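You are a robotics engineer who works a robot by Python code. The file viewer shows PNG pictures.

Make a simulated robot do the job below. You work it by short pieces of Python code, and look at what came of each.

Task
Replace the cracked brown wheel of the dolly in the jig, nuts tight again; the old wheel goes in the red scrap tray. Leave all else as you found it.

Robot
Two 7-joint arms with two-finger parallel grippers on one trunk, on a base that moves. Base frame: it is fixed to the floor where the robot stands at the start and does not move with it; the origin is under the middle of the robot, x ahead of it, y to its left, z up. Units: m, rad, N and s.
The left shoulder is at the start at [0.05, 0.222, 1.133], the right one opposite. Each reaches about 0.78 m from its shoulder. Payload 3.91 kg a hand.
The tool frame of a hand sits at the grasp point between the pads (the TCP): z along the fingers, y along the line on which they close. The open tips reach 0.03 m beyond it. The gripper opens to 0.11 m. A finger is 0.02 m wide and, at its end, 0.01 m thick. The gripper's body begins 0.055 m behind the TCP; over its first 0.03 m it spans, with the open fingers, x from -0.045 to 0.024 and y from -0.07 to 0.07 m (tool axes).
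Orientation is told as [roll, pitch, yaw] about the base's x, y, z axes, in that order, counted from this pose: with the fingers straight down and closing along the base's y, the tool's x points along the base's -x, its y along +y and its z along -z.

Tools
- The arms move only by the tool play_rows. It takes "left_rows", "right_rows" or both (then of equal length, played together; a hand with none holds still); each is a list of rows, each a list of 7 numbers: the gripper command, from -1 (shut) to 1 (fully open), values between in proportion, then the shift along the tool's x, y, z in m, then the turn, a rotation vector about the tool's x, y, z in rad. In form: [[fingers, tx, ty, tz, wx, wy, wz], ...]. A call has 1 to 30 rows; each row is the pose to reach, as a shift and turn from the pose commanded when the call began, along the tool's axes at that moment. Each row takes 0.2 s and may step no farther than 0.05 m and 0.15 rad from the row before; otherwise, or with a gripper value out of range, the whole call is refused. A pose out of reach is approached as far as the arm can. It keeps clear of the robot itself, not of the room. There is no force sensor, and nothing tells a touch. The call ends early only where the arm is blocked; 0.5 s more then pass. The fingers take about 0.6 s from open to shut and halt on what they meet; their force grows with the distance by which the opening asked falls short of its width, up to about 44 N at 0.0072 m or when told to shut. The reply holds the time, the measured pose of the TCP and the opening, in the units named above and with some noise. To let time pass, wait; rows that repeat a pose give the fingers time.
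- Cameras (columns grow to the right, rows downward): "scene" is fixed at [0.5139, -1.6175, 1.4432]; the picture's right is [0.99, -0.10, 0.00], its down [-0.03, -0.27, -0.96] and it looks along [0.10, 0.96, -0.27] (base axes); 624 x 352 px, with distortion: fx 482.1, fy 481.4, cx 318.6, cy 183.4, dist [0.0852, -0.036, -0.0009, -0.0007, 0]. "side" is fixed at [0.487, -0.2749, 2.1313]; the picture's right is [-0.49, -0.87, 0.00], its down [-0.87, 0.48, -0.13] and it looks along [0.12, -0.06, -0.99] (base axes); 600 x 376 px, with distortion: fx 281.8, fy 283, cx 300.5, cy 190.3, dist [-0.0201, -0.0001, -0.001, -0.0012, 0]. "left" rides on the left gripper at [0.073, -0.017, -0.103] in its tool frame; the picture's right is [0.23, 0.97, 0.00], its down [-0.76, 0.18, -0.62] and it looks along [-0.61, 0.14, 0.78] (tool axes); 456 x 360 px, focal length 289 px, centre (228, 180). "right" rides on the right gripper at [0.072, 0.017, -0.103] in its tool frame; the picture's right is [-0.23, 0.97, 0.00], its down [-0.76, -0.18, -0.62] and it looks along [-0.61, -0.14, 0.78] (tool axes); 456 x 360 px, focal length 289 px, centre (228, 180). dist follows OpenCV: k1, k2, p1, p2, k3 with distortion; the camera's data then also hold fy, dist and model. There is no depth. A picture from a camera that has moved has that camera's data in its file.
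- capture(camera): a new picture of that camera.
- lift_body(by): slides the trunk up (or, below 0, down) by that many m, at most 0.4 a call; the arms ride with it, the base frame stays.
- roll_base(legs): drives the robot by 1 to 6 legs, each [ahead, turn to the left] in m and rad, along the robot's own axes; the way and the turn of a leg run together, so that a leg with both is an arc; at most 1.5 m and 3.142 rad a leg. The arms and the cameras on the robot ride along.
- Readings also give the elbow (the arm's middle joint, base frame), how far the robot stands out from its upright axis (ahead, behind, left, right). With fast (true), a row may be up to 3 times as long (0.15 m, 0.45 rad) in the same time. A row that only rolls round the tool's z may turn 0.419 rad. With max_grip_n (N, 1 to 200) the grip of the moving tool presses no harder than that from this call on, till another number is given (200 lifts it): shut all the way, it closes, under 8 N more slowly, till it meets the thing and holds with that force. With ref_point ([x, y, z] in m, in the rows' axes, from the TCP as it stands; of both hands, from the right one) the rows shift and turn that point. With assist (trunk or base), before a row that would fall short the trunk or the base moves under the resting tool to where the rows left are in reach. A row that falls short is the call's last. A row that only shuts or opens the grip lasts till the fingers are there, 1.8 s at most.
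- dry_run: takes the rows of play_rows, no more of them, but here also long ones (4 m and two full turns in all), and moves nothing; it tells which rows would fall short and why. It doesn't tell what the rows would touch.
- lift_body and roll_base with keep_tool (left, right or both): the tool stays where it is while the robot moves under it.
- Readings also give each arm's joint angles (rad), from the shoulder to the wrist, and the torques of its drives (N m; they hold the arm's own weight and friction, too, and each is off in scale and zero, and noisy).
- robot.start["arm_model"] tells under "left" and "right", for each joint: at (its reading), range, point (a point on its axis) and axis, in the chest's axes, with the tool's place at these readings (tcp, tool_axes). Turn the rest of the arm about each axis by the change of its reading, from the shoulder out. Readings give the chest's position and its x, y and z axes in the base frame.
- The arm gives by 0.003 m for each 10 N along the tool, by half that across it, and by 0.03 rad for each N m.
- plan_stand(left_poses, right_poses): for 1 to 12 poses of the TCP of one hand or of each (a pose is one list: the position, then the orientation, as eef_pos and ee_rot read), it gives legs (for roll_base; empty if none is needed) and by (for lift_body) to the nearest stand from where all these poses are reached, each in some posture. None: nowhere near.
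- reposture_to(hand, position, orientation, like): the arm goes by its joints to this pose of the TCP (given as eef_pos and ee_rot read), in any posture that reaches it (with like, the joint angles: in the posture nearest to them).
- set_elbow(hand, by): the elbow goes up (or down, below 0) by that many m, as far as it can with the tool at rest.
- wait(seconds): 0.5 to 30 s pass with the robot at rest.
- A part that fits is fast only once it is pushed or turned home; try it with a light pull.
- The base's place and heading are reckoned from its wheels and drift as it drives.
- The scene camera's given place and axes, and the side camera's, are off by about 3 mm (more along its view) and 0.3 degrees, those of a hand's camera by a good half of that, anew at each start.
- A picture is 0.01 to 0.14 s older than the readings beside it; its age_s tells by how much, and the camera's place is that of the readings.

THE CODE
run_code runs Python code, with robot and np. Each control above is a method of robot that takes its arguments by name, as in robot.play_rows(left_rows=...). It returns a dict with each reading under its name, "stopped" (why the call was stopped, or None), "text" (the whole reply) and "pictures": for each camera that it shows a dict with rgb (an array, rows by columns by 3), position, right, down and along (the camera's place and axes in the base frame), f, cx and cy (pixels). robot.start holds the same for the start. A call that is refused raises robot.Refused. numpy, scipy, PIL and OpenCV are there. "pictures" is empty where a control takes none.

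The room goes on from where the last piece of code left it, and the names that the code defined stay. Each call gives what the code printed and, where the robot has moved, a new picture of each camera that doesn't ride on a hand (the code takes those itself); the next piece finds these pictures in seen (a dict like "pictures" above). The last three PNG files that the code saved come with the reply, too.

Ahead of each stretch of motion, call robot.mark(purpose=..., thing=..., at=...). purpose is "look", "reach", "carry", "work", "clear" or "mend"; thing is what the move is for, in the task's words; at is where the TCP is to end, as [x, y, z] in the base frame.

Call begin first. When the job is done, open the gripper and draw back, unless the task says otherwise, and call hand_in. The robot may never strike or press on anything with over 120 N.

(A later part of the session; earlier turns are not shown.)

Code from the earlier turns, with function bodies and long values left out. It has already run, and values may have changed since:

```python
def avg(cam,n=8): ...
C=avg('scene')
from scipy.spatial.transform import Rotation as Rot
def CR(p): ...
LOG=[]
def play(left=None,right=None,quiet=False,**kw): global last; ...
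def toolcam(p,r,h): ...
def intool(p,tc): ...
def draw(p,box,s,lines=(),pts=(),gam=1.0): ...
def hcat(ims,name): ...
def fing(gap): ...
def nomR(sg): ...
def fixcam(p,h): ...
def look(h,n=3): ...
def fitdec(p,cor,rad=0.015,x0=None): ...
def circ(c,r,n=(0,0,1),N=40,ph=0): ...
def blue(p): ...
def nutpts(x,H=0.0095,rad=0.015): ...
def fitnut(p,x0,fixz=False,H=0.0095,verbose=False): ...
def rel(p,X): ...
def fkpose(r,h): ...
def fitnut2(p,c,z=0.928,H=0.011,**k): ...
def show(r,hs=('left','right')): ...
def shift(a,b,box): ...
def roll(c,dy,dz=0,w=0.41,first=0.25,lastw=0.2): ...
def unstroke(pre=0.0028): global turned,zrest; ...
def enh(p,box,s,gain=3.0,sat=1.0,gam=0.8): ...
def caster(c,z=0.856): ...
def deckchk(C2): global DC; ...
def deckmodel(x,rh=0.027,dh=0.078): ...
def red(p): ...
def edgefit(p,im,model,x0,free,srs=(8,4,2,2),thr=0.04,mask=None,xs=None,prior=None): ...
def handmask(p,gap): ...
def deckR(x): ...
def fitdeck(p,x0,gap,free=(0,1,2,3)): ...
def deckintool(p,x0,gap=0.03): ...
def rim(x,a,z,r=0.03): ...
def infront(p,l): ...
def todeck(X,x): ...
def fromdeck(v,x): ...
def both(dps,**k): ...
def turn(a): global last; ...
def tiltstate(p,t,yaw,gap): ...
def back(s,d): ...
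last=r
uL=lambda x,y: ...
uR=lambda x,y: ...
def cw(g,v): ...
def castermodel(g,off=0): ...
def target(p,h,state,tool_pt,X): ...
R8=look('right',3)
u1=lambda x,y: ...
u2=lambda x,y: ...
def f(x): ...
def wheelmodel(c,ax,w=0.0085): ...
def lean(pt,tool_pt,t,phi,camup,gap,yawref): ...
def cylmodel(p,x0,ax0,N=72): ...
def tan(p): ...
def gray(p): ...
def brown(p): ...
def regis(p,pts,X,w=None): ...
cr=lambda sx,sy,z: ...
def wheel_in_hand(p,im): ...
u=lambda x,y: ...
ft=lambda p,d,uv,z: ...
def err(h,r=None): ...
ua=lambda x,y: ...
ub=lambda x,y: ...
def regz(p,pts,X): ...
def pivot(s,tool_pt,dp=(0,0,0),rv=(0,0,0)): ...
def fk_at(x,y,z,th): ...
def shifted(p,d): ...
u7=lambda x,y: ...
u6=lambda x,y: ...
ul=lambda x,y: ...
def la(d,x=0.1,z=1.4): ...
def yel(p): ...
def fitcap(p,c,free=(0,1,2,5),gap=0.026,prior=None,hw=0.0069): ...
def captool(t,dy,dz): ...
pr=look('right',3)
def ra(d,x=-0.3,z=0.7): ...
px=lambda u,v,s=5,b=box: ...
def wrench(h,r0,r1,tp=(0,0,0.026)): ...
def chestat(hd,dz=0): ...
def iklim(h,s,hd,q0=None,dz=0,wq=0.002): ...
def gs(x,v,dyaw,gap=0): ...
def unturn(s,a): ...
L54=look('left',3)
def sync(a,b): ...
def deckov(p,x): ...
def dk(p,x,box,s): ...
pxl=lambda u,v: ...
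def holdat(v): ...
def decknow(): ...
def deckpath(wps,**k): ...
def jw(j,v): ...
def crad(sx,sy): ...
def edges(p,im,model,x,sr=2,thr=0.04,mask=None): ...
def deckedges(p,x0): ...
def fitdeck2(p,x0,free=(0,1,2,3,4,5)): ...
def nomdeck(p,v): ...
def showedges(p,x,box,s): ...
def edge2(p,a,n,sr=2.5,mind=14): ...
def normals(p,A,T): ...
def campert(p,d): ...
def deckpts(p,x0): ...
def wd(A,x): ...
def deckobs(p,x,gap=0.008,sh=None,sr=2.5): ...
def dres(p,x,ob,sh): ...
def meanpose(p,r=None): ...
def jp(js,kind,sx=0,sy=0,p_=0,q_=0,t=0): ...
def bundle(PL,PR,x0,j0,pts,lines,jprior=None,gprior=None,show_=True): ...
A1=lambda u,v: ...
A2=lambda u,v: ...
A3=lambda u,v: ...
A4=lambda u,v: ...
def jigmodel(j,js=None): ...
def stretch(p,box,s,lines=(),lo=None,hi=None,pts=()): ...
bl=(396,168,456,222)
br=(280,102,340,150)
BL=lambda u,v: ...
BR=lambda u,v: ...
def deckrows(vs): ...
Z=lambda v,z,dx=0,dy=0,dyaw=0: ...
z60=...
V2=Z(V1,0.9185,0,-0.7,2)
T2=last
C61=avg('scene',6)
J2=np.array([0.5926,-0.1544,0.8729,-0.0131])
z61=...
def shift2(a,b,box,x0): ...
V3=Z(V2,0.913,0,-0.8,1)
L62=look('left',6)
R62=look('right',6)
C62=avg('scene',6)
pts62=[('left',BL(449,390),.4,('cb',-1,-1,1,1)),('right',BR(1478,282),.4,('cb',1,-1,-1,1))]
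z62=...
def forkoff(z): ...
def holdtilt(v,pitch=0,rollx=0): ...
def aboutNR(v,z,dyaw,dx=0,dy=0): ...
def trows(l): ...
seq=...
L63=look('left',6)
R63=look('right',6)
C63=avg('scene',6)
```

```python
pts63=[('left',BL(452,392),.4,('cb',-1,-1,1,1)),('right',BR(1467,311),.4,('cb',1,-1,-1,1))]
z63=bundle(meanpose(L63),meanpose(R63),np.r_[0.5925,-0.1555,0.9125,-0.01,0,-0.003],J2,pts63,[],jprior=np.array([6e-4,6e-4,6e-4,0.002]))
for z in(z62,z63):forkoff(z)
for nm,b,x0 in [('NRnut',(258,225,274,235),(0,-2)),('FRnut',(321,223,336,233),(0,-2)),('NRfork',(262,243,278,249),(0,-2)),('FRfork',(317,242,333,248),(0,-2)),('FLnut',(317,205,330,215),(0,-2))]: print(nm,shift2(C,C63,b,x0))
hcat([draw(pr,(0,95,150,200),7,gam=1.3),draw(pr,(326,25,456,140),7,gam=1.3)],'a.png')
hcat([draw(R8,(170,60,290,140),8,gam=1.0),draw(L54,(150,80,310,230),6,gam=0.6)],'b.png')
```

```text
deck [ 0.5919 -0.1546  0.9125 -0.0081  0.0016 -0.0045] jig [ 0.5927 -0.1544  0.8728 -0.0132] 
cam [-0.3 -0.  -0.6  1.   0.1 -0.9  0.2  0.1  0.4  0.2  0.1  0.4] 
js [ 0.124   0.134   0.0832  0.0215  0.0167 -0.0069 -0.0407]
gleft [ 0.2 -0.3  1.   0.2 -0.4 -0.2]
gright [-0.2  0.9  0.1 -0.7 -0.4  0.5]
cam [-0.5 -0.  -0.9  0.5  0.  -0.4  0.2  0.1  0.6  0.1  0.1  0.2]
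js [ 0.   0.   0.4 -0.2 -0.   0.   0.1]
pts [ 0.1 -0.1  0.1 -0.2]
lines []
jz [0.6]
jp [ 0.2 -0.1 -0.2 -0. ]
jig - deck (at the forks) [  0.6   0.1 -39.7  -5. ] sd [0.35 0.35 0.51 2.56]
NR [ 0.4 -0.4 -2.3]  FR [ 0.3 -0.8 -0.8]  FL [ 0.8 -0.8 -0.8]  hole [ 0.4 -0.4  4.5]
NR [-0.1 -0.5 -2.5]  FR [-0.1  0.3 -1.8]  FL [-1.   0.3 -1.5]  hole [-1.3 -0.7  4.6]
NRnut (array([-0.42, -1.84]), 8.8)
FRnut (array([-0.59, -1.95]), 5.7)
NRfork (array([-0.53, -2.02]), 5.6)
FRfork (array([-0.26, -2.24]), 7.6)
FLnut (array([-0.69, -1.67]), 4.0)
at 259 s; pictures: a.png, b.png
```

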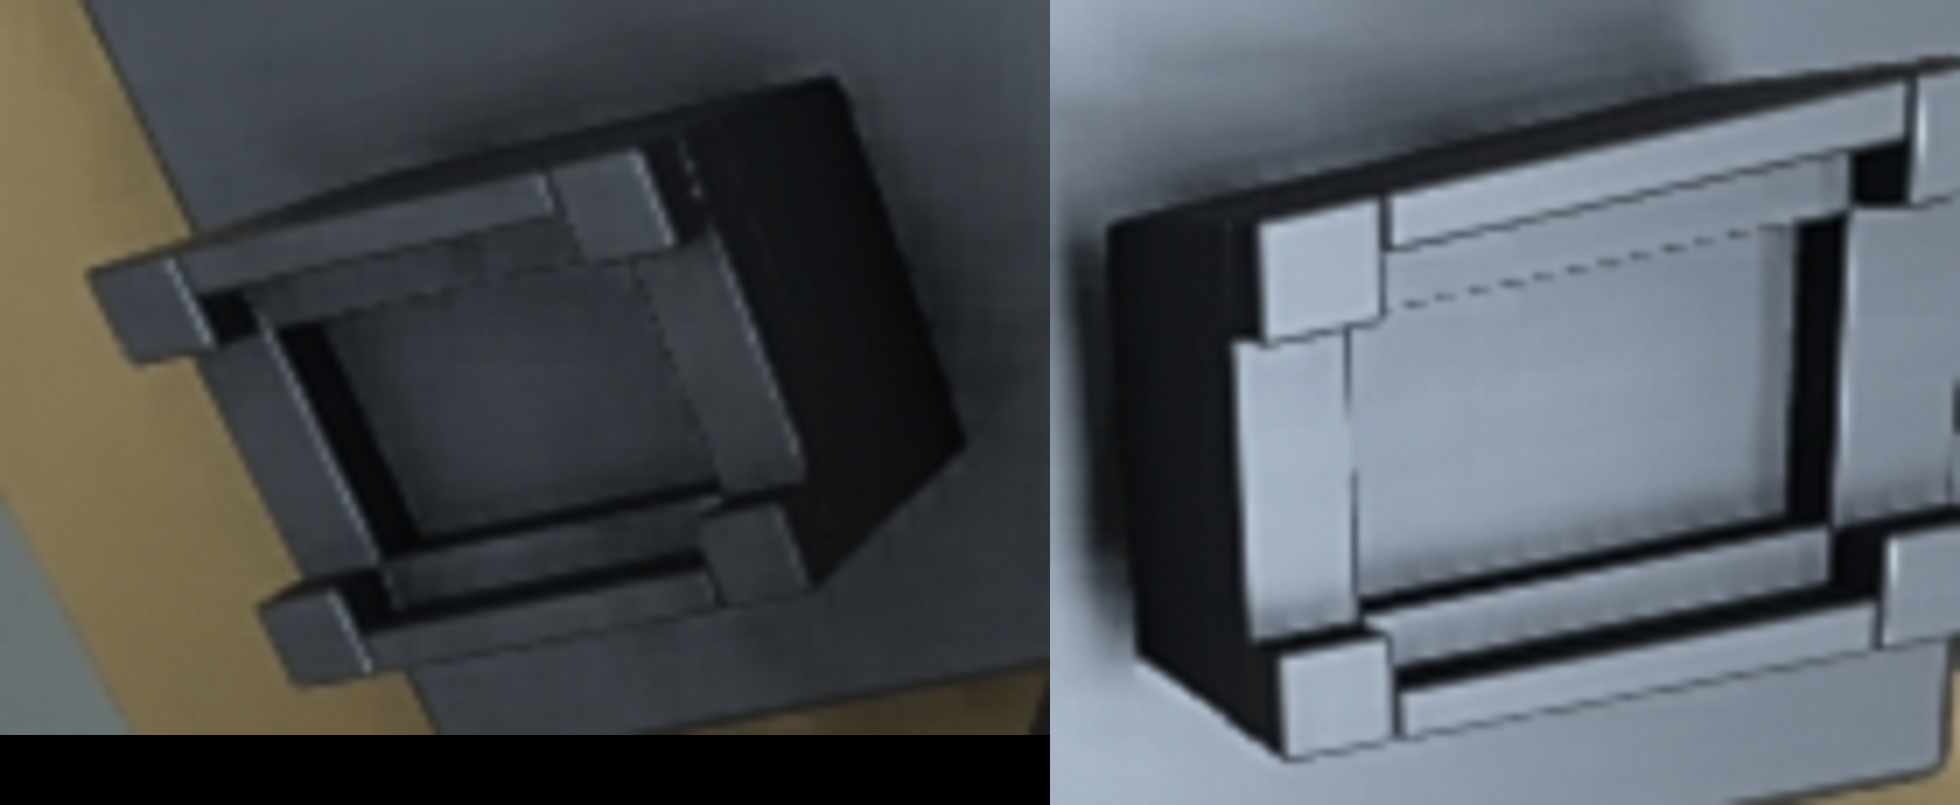

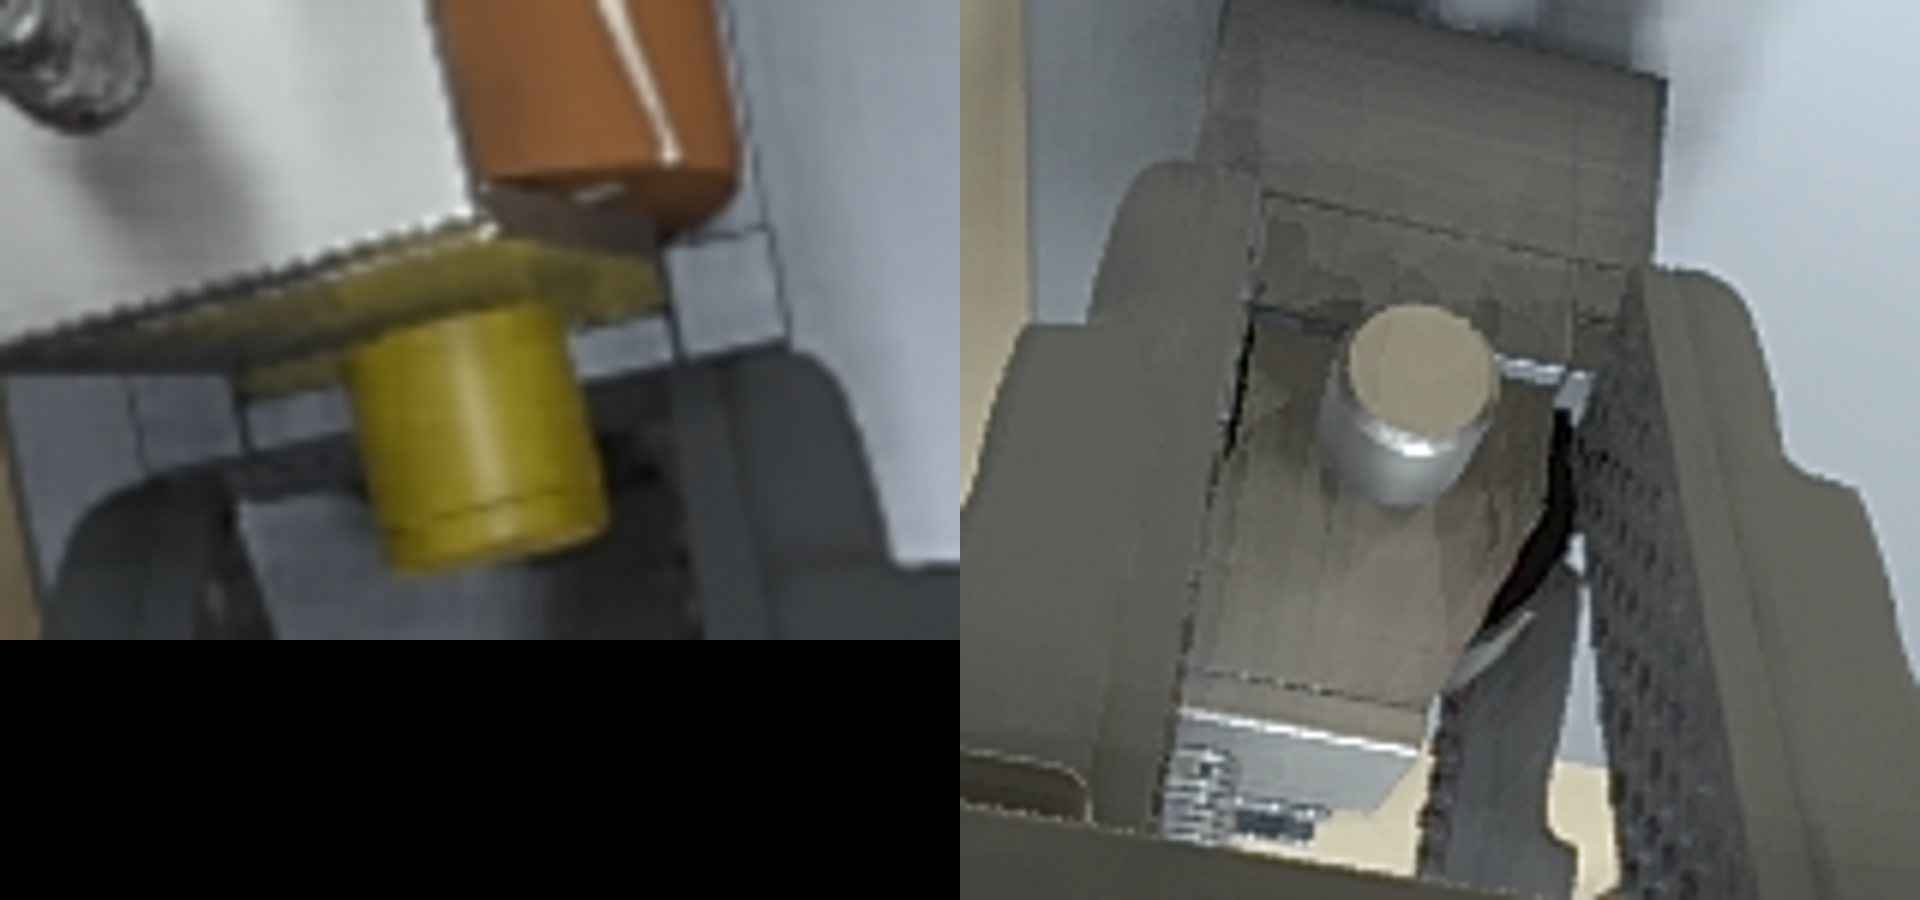

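```python
V4=aboutNR(V3,0.9122,4.5,-0.3,0.3)
seq=[(aboutNR(V4,0.9135,-1,0,0.2),-0.001),(aboutNR(V4,0.9135,-2.5,0.1,0.45),0),(aboutNR(V4,0.9133,-3.2,0.1,0.7),0),(aboutNR(V4,0.9125,-3.2,0.1,0.7),0),(aboutNR(V4,0.9115,-3.2,0.1,0.6),0)]
play(**trows(seq))
print(wrench('left',T2,last,(0,0,0.02)),wrench('right',T2,last,(0,0,0.02)))
L64=look('left',6);R64=look('right',6);C64=avg('scene',6)
hcat([stretch(L64,bl,15),stretch(R64,br,15)],'a.png')
def drop(Ca,Cb):
    for nm,b,x0 in [('NRnut',(258,223,274,233),(0,.3)),('FRnut',(321,221,336,231),(0,.3)),('FLnut',(317,203,330,213),(0,.3)),('NLrim',(250,204,262,216),(0,.3)),('jig',(255,260,345,272),(0,0))]: print(nm,shift2(Ca,Cb,b,x0))
drop(C63,C64)
```

```text
left t 260.5 cmd [ 0.5977 -0.0115  0.9445  0.      0.      3.1353  0.    ] 
    err mm [ 1.4 -3.2  2.4] fk [ 1.7 -2.1  2. ] rot err [ 0.002 -0.015 -0.001] [-0.    -0.013 -0.   ] gap 0.0074 
    q [1.827, 0.091, -1.909, 1.339, -1.253, 1.33, 1.147] tq [17.06, 1.85, 4.53, -2.33, -0.19, 0.07, 0.08]
right t 260.5 cmd [ 0.5979 -0.2935  0.9445  0.      0.     -0.0063  0.    ] 
    err mm [ 1.2 -1.6  1.1] fk [ 0.7 -2.   0.8] rot err [-0.    -0.003 -0.004] [-0.001 -0.005 -0.005] gap 0.0076 
    q [1.487, 1.005, -1.435, 1.669, -1.613, 1.637, -2.457] tq [9.92, -0.42, 5.19, 1.12, 0.82, 0.35, -0.04]
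(array([ 0. ,  1.8, -4.2]), array([ 0.6, -0. , -0.5, -0.4,  0.1, -0. , -0. ])) (array([-2.1,  2.6, -4. ]), array([ 0.2, -0.3, -0.1, -0.3,  0. ,  0. , -0.1]))
NRnut (array([0.03, 0.22]), 3.9)
FRnut (array([0.1, 0. ]), 3.4)
FLnut (array([0.24, 0.05]), 3.4)
NLrim (array([0.09, 0.33]), 3.2)
jig (array([-0.02, -0.01]), 1.1)
at 261 s; pictures: scene, side, a.png
```

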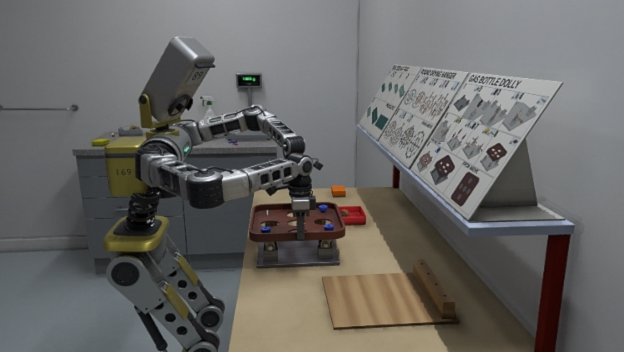

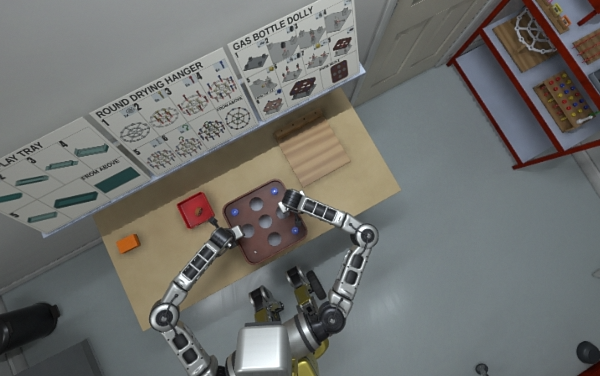

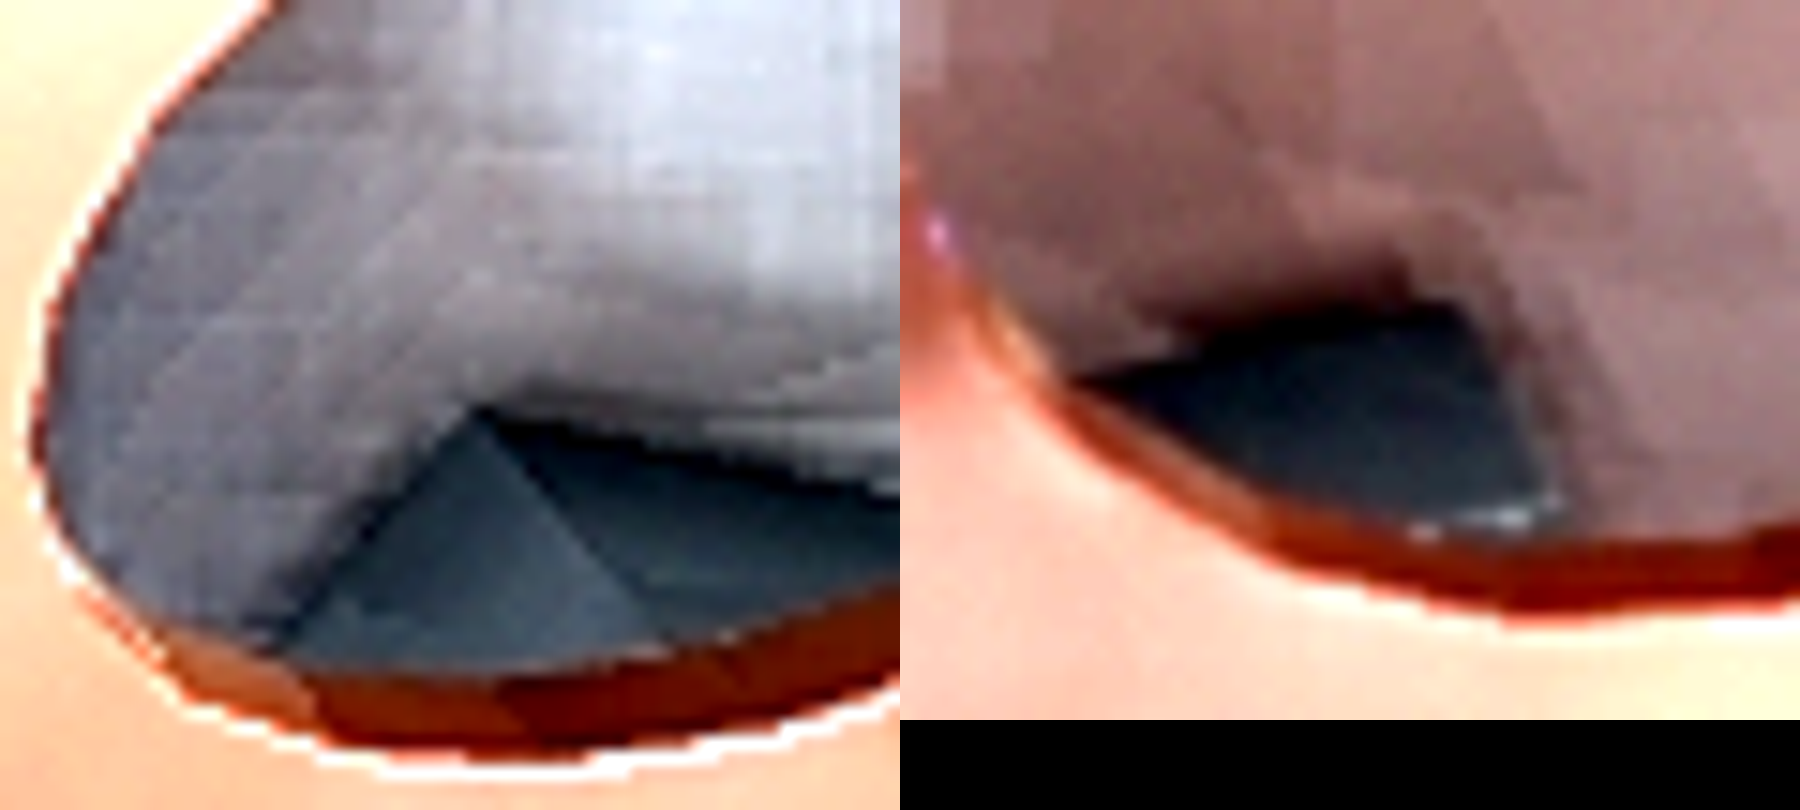

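```python
pts64=[('left',BL(478,405),.4,('cb',-1,-1,1,1)),('right',BR(1462,307),.4,('cb',1,-1,-1,1))]
z64=bundle(meanpose(L64),meanpose(R64),np.r_[0.5925,-0.1555,0.9125,-0.01,0,-0.003],J2,pts64,[],jprior=np.array([6e-4,6e-4,6e-4,0.002]))
for z in(z62,z63,z64):forkoff(z)
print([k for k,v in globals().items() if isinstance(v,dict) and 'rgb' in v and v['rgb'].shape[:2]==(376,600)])
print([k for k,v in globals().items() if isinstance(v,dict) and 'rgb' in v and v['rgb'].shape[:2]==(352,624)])
S64=avg('side',10)
hcat([draw(C,(252,200,282,225),20,gam=0.7),draw(C61,(252,200,282,225),20,gam=0.7),draw(C64,(252,200,282,225),20,gam=0.7)],'a.png')
for c,r in LOG[-6:]:print(r['t'],r['left_joint torques'],r['right_joint torques'])
```

```text
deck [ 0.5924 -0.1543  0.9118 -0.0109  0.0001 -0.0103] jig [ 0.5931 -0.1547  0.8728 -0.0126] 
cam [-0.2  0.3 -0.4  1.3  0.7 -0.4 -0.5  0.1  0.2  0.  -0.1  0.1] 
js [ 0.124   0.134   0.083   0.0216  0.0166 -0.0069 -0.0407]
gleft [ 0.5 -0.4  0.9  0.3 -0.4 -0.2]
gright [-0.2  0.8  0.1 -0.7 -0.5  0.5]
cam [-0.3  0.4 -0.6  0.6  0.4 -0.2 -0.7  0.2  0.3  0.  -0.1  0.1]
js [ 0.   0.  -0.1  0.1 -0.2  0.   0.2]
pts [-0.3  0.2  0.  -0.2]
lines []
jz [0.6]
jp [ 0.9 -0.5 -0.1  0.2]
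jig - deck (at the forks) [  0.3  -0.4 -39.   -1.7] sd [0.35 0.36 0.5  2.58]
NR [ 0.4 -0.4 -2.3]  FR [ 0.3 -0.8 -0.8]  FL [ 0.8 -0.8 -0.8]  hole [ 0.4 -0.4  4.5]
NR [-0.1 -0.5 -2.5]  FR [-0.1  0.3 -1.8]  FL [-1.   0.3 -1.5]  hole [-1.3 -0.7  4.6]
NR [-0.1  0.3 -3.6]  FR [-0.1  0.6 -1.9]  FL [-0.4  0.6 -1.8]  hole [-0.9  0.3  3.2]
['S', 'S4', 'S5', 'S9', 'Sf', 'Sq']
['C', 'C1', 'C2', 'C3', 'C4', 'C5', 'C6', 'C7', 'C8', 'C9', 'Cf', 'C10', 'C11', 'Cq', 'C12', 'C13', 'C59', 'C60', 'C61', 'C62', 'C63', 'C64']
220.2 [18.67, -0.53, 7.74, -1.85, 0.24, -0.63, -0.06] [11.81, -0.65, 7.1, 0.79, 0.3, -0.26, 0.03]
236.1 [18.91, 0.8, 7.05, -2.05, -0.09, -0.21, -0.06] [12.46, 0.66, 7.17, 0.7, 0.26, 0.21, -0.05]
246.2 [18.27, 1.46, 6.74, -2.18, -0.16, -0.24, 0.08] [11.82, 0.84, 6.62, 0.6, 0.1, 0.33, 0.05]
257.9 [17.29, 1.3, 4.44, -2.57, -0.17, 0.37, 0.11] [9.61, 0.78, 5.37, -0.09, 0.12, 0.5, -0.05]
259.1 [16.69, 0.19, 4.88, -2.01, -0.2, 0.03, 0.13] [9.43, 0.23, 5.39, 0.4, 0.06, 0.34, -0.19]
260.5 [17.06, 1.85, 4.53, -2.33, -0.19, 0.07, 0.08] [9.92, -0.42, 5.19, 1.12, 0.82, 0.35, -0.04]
at 261 s; pictures: a.png
```

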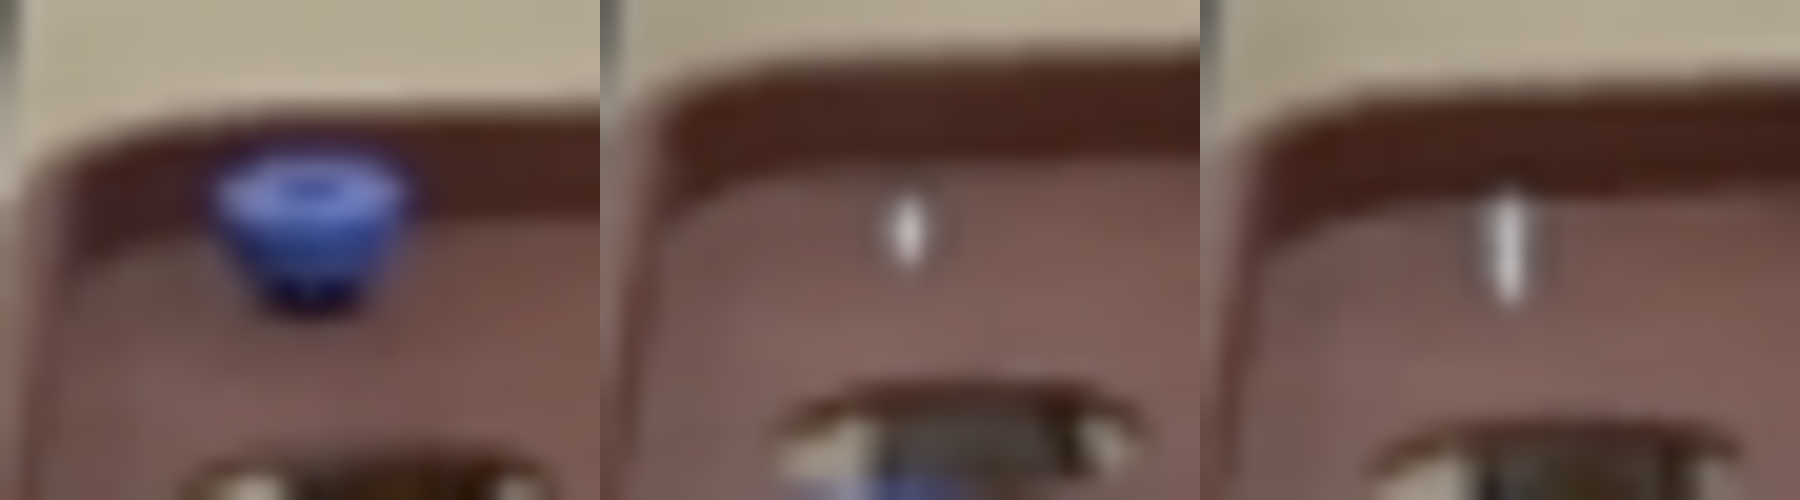

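```python
V5=aboutNR(V4,0.9115,-3.2,0.1,0.6)
seq=[(aboutNR(V5,0.9128,-1,0,-0.1),-0.006),(aboutNR(V5,0.9129,-2.5,0,-0.2),-0.006),(aboutNR(V5,0.9127,-3.5,0,-0.2),-0.005),(aboutNR(V5,0.9118,-3.5,0,-0.2),-0.002),(aboutNR(V5,0.9105,-3.2,0,-0.2),0)]
play(**trows(seq))
print(wrench('left',T2,last,(0,0,0.02)),wrench('right',T2,last,(0,0,0.02)))
L65=look('left',6);R65=look('right',6);C65=avg('scene',6)
hcat([stretch(L65,bl,15),stretch(R65,br,15)],'a.png')
drop(C64,C65)
```

```text
left t 262.3 cmd [ 0.5985 -0.012   0.9435  0.      0.      3.1321  0.    ] 
    err mm [ 0.6 -3.   3.3] fk [ 1.1 -2.3  3.2] rot err [ 0.002 -0.015 -0.001] [ 0.002 -0.017 -0.   ] gap 0.0074 
    q [1.827, 0.087, -1.909, 1.337, -1.257, 1.33, 1.147] tq [17.66, 1.48, 5.24, -2.2, -0.42, -0.67, 0.02]
right t 262.3 cmd [ 0.5978 -0.294   0.9435  0.      0.     -0.0095  0.    ] 
    err mm [ 0.9 -1.4  1.7] fk [ 0.  -2.1  1.3] rot err [-0.001 -0.006 -0.001] [-0.001 -0.006 -0.004] gap 0.0076 
    q [1.485, 1.009, -1.435, 1.672, -1.614, 1.634, -2.456] tq [8.5, 0.4, 4.96, 1.15, 0.53, 0.23, -0.02]
(array([ 2.2, -1. , -4.4]), array([ 0.8,  0.2, -0.5,  0.2,  0.1, -0.1, -0.1])) (array([-0.9,  1.8, -6.4]), array([-0.5,  0.3,  0.3,  0.1,  0. , -0. , -0.1]))
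NRnut (array([-0.06,  0.2 ]), 3.4)
FRnut (array([-0.03,  0.03]), 2.9)
FLnut (array([0.01, 0.01]), 1.2)
NLrim (array([-0.  ,  0.16]), 2.0)
jig (array([-0.  ,  0.01]), 1.0)
at 262 s; pictures: scene, side, a.png
```

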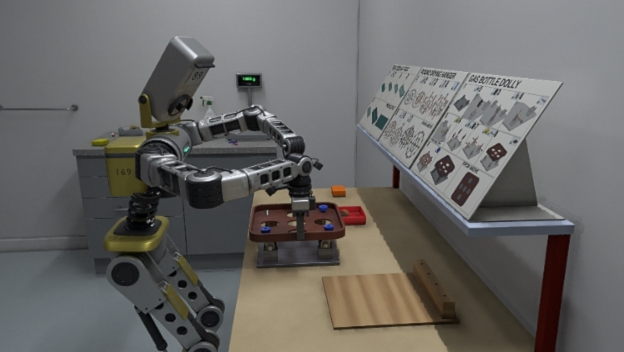

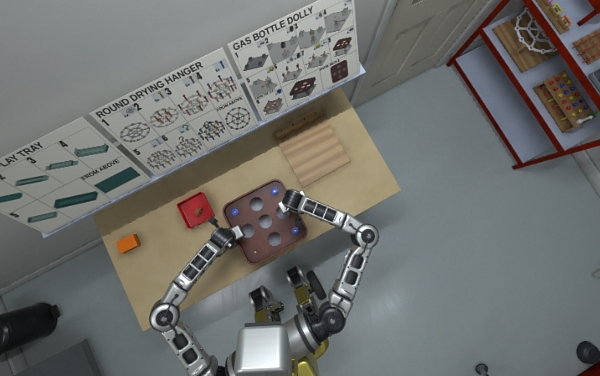

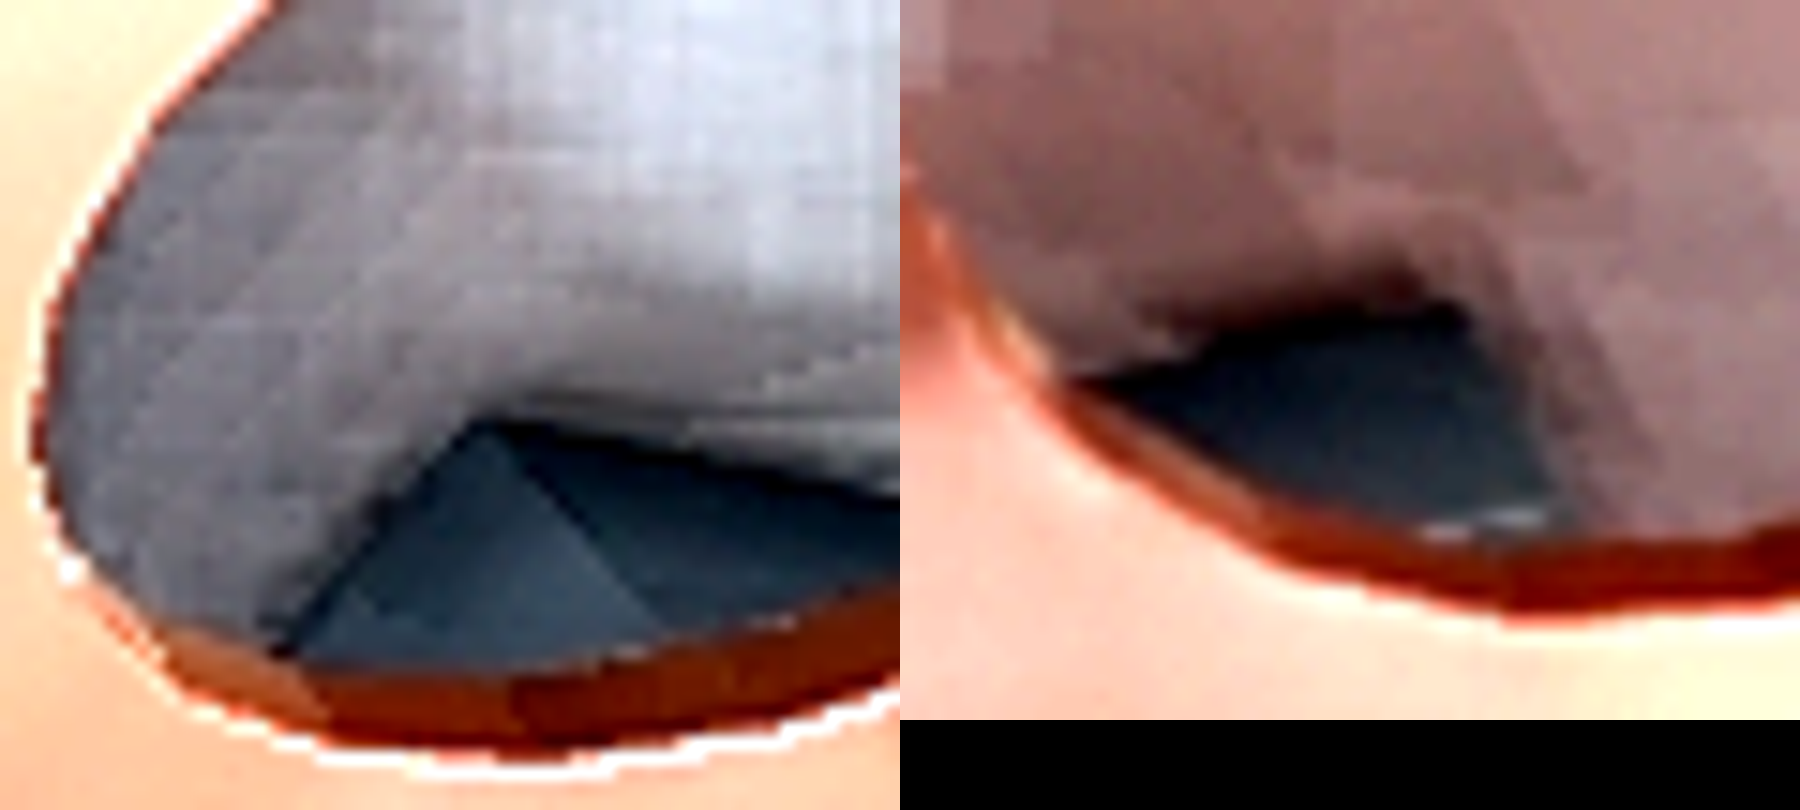

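```python
V6=aboutNR(V5,0.9142,-3.2,0,-0.2)
seq=[(Z(V6,0.9125),-0.004),(Z(V6,0.9142),-0.008)]
play(**trows(seq))
print(wrench('left',T2,last,(0,0,0.02)),wrench('right',T2,last,(0,0,0.02)))
L66=look('left',6);R66=look('right',6);C66=avg('scene',6)
hcat([stretch(L66,bl,15),stretch(R66,br,15)],'a.png')
drop(C64,C66)
```

```text
left t 263.4 cmd [ 0.5978 -0.012   0.9472  0.     -0.008   3.1321  0.    ] 
    err mm [ 0.4 -1.9 -0.2] fk [ 2.5 -1.6 -0.8] rot err [ 0.002 -0.005 -0.003] [ 0.002 -0.005 -0.003] gap 0.0074 
    q [1.829, 0.089, -1.908, 1.339, -1.253, 1.333, 1.143] tq [20.12, 1.95, 6.55, -2.89, -0.41, -0.29, 0.23]
right t 263.4 cmd [ 0.5971 -0.294   0.9472  0.     -0.008  -0.0095  0.    ] 
    err mm [-1.3 -2.5 -1.2] fk [ 1.  -1.9 -2.3] rot err [-0.001  0.005 -0.005] [-0.     0.005 -0.008] gap 0.0076 
    q [1.487, 1.011, -1.433, 1.676, -1.611, 1.639, -2.45] tq [11.21, 0.82, 6.05, 1.49, 0.48, 0.63, 0.02]
(array([1.4, 0.5, 2. ]), array([ 0.7, -0.1, -0.5, -0. ,  0.1, -0. ,  0.1])) (array([-2.4,  0.7, -0.5]), array([ 0.1,  0.1, -0.1,  0.4, -0. , -0. , -0. ]))
NRnut (array([-0.12, -0.1 ]), 3.4)
FRnut (array([-0.07, -0.04]), 2.9)
FLnut (array([ 0.05, -0.13]), 2.9)
NLrim (array([ 0.03, -0.18]), 1.8)
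jig (array([-0.05,  0.01]), 1.1)
at 264 s; pictures: scene, side, a.png
```

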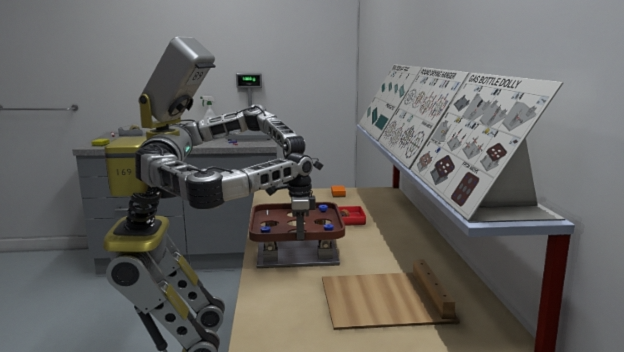

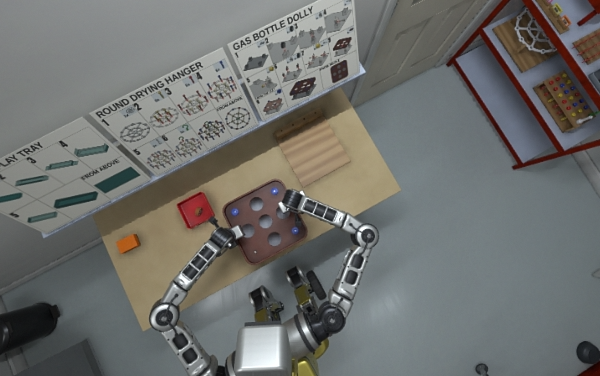

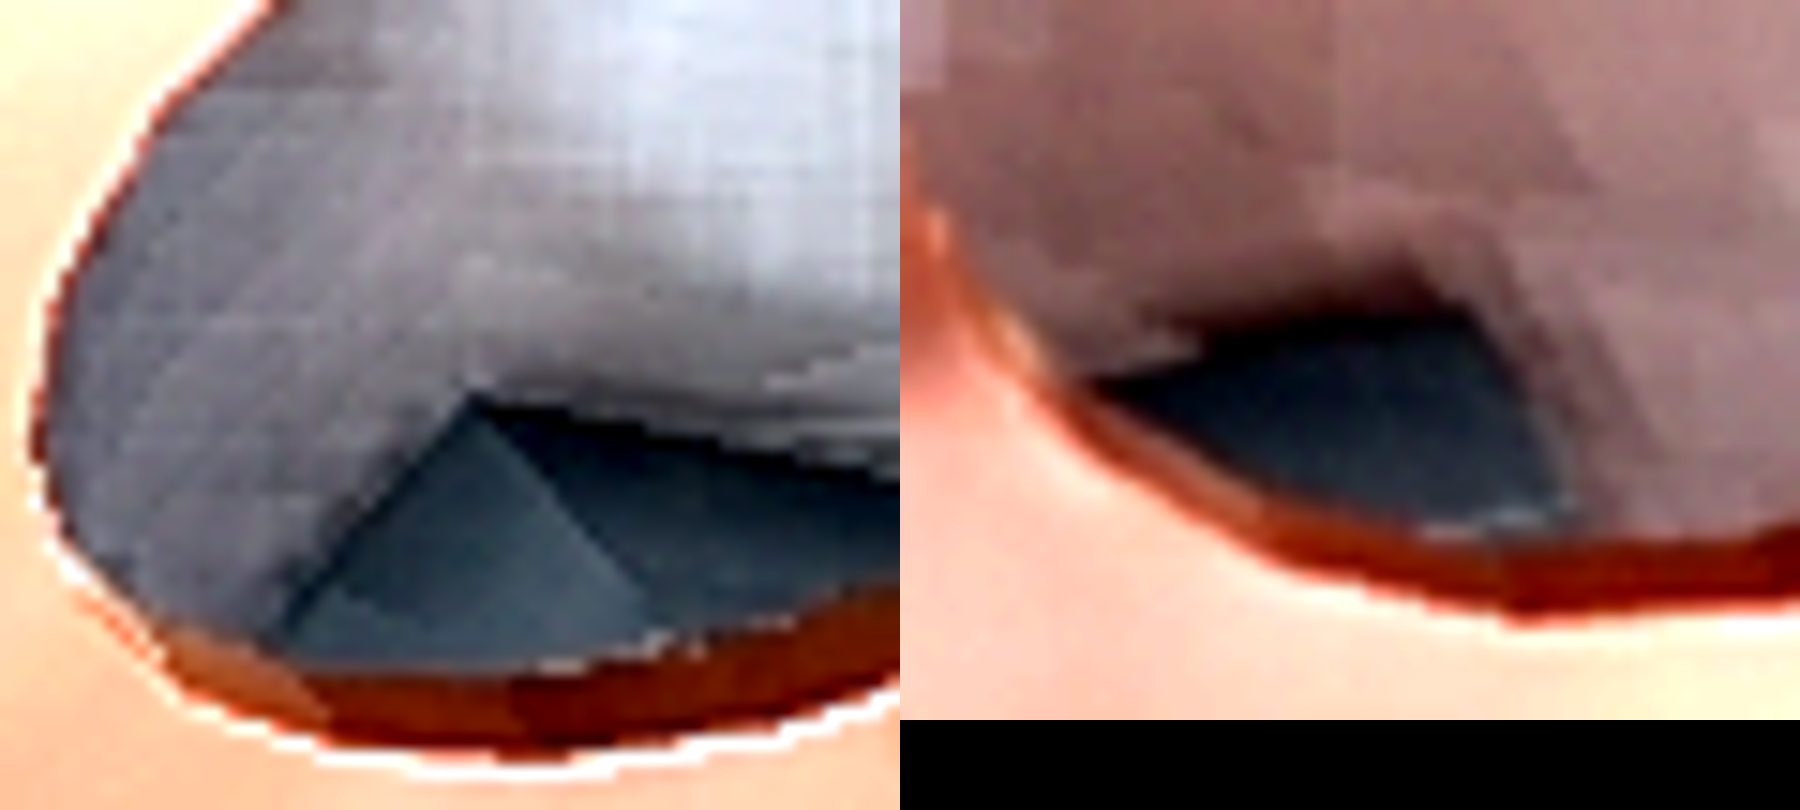

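```python
pts66=[('left',BL(473,394),.4,('cb',-1,-1,1,1)),('right',BR(1473,311),.4,('cb',1,-1,-1,1))]
z66=bundle(meanpose(L66),meanpose(R66),np.r_[0.5925,-0.1555,0.9125,-0.01,0,-0.003],J2,pts66,[],jprior=np.array([6e-4,6e-4,6e-4,0.002]),show_=False)
for z in(z62,z63,z64,z66):print(z[:10]);forkoff(z)
for nm,(a,b) in dict(a=(L64,L66),b=(L64,L65),c=(L64,L63),d=(L64,L62)).items(): print('L',nm,shift2(a,b,(417,190,445,205),(0,0)))
for nm,(a,b) in dict(a=(R64,R66),b=(R64,R65),c=(R64,R63),d=(R64,R62)).items(): print('R',nm,shift2(a,b,(302,117,325,131),(0,0)))
```

```text
[ 0.5929 -0.1555  0.9128 -0.0157 -0.0001 -0.0093  0.5927 -0.1549  0.8726 -0.0132]
NR [ 0.4 -0.4 -2.3]  FR [ 0.3 -0.8 -0.8]  FL [ 0.8 -0.8 -0.8]  hole [ 0.4 -0.4  4.5]
[ 0.5919 -0.1546  0.9125 -0.0081  0.0016 -0.0045  0.5927 -0.1544  0.8728 -0.0132]
NR [-0.1 -0.5 -2.5]  FR [-0.1  0.3 -1.8]  FL [-1.   0.3 -1.5]  hole [-1.3 -0.7  4.6]
[ 0.5924 -0.1543  0.9118 -0.0109  0.0001 -0.0103  0.5931 -0.1547  0.8728 -0.0126]
NR [-0.1  0.3 -3.6]  FR [-0.1  0.6 -1.9]  FL [-0.4  0.6 -1.8]  hole [-0.9  0.3  3.2]
[ 0.5918 -0.1546  0.912  -0.0162  0.0007 -0.0102  0.5928 -0.1546  0.8726 -0.0133]
NR [-0.7  0.3 -3.2]  FR [-0.7 -0.2 -1.5]  FL [-0.2 -0.2 -1.3]  hole [-0.6  0.3  3.8]
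L a (array([ 0.04, -0.69]), 1.7)
L b (array([0.38, 0.31]), 1.6)
L c (array([-0.88, -1.29]), 2.3)
L d (array([-1.48, -1.24]), 2.3)
R a (array([1.14, 0.23]), 1.0)
R b (array([0.49, 0.1 ]), 1.0)
R c (array([0.4 , 0.28]), 0.9)
R d (array([ 1.25, -1.37]), 1.3)
at 264 s; pictures: none, as the robot has not moved
```

```python
V7=Z(V6,0.9142,0.6,0.05,0)
seq=[(Z(V7,0.9143),-0.008),(Z(V7,0.9134),-0.008),(Z(V7,0.9122),-0.006),(Z(V7,0.9105,-0.2),-0.003)]
play(**trows(seq))
print(wrench('left',T2,last,(0,0,0.02)),wrench('right',T2,last,(0,0,0.02)))
L67=look('left',6);R67=look('right',6);C67=avg('scene',6)
hcat([stretch(L67,bl,15),stretch(R67,br,15)],'a.png')
drop(C64,C67)
print(shift2(L64,L67,(417,190,445,205),(0,0)),shift2(R64,R67,(302,117,325,131),(0,0)))
```

```text
left t 265.3 cmd [ 0.5986 -0.0119  0.9435  0.     -0.003   3.1321  0.    ] 
    err mm [ 0.7 -1.3  3.4] fk [-0.4 -0.7  3.5] rot err [ 0.002 -0.014 -0.001] [ 0.    -0.011  0.   ] gap 0.0074 
    q [1.822, 0.089, -1.911, 1.339, -1.258, 1.326, 1.147] tq [17.41, 1.64, 4.51, -2.52, -0.51, -0.18, 0.1]
right t 265.3 cmd [ 0.598  -0.294   0.9435  0.     -0.003  -0.0095  0.    ] 
    err mm [-0.1 -0.7  2.4] fk [-1.  -0.2  2. ] rot err [-0.002 -0.002 -0.004] [-0.002 -0.002 -0.003] gap 0.0076 
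    q [1.487, 1.007, -1.445, 1.672, -1.614, 1.628, -2.454] tq [9.43, 0.69, 5.63, 0.6, 0.27, 0.01, 0.01]
(array([ 1.7,  1.2, -4.7]), array([ 0.8, -0.4, -0.5, -0.1,  0.1, -0. ,  0. ])) (array([ 0.7,  1.4, -5. ]), array([-0.5,  0.5,  0.3, -0.1,  0. , -0. , -0. ]))
NRnut (array([-0.03,  0.18]), 3.2)
FRnut (array([-0.  ,  0.02]), 2.7)
FLnut (array([0.02, 0.01]), 1.2)
NLrim (array([-0.01,  0.19]), 2.0)
jig (array([-0.01,  0.  ]), 0.9)
(array([-0.  ,  0.21]), 1.3) (array([ 0.66, -0.06]), 0.9)
at 268 s; pictures: scene, side, a.png
```

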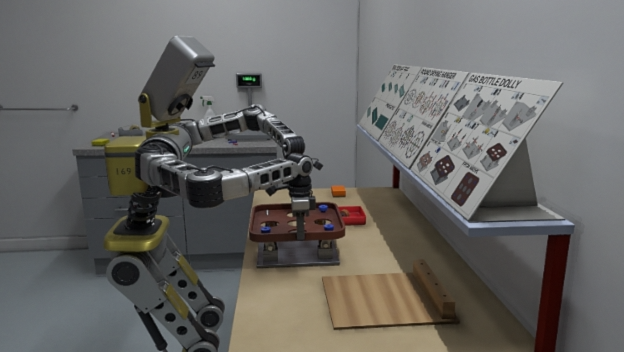

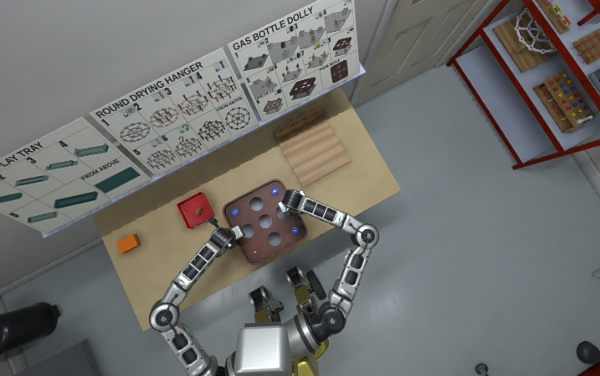

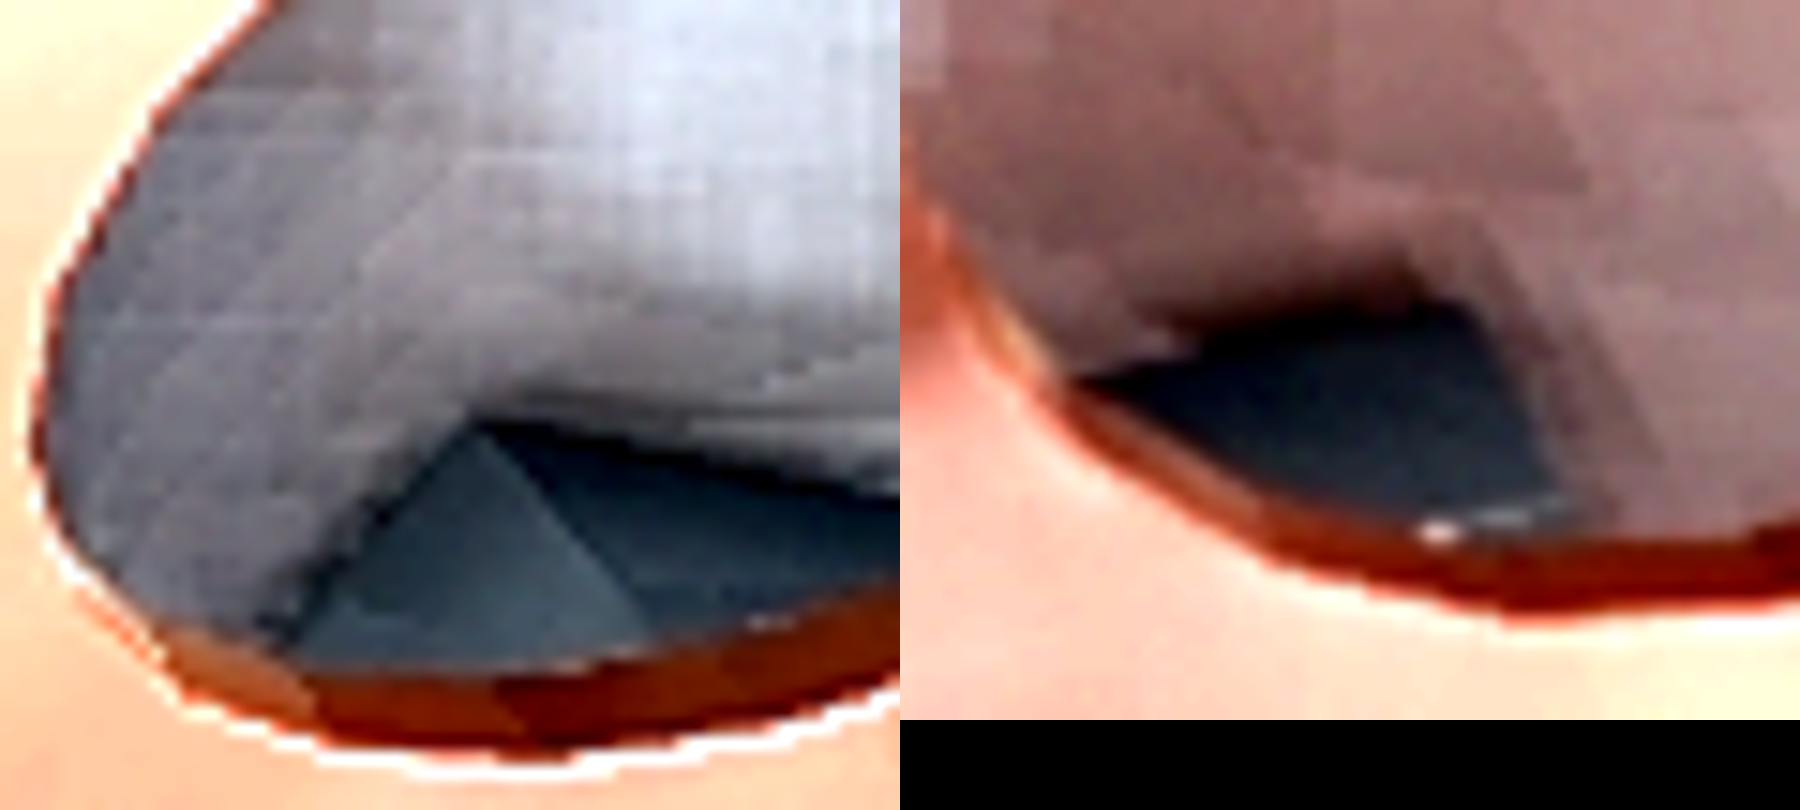

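```python
seq=[(aboutNR(V7,0.9125,1.5,-0.2,0),-0.006),(aboutNR(V7,0.9135,3.5,-0.2,0.1),-0.007),(aboutNR(V7,0.9134,5.5,-0.2,0.15),-0.007),(aboutNR(V7,0.9133,7,-0.2,0.2),-0.007),(aboutNR(V7,0.9130,8,-0.2,0.2),-0.006),(aboutNR(V7,0.9118,7.5,-0.3,0.2),-0.004),(aboutNR(V7,0.9105,7,-0.3,0.2),-0.002)]
play(**trows(seq));V8=seq[-1][0]
print(wrench('left',T2,last,(0,0,0.02)),wrench('right',T2,last,(0,0,0.02)))
L68=look('left',6);R68=look('right',6);C68=avg('scene',6)
hcat([stretch(L68,bl,15),stretch(R68,br,15)],'a.png')
drop(C64,C68)
print(shift2(L64,L68,(417,190,445,205),(0,0)),shift2(R64,R68,(302,117,325,131),(0,0)))
```

```text
left t 270.3 cmd [ 0.597  -0.0111  0.9435  0.     -0.002   3.1391  0.    ] 
    err mm [ 0.9 -2.1  1.7] fk [ 1.7 -2.6  1.5] rot err [ 0.002 -0.007 -0.005] [-0.    -0.007 -0.004] gap 0.0074 
    q [1.82, 0.093, -1.911, 1.344, -1.258, 1.325, 1.15] tq [18.24, 1.9, 5.42, -2.78, -0.25, 0.48, 0.1]
right t 270.3 cmd [ 0.5983 -0.2931  0.9435  0.     -0.002  -0.0025  0.    ] 
    err mm [ 0.7 -2.  -1.6] fk [ 0.3 -3.2 -0.4] rot err [ 0.     0.001 -0.005] [-0.     0.002 -0.006] gap 0.0076 
    q [1.484, 1.005, -1.445, 1.667, -1.613, 1.628, -2.461] tq [11.3, 0.13, 6.65, 0.4, 0.16, 0.43, -0.17]
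(array([-0.6,  3.4, -0.2]), array([ 0.2, -0.6, -0.3, -0.6,  0.1,  0. ,  0. ])) (array([-0.4,  0.1, -0.3]), array([-0.3, -0.7,  0.2, -0.3, -0. ,  0. , -0.2]))
NRnut (array([0.03, 0.66]), 5.1)
FRnut (array([-0.03,  0.81]), 4.6)
FLnut (array([-0.09,  0.8 ]), 4.0)
NLrim (array([-0.09,  0.66]), 2.7)
jig (array([ 0.01, -0.01]), 1.3)
(array([0.87, 1.11]), 2.3) (array([0.54, 2.07]), 1.3)
at 275 s; pictures: scene, side, a.png
```

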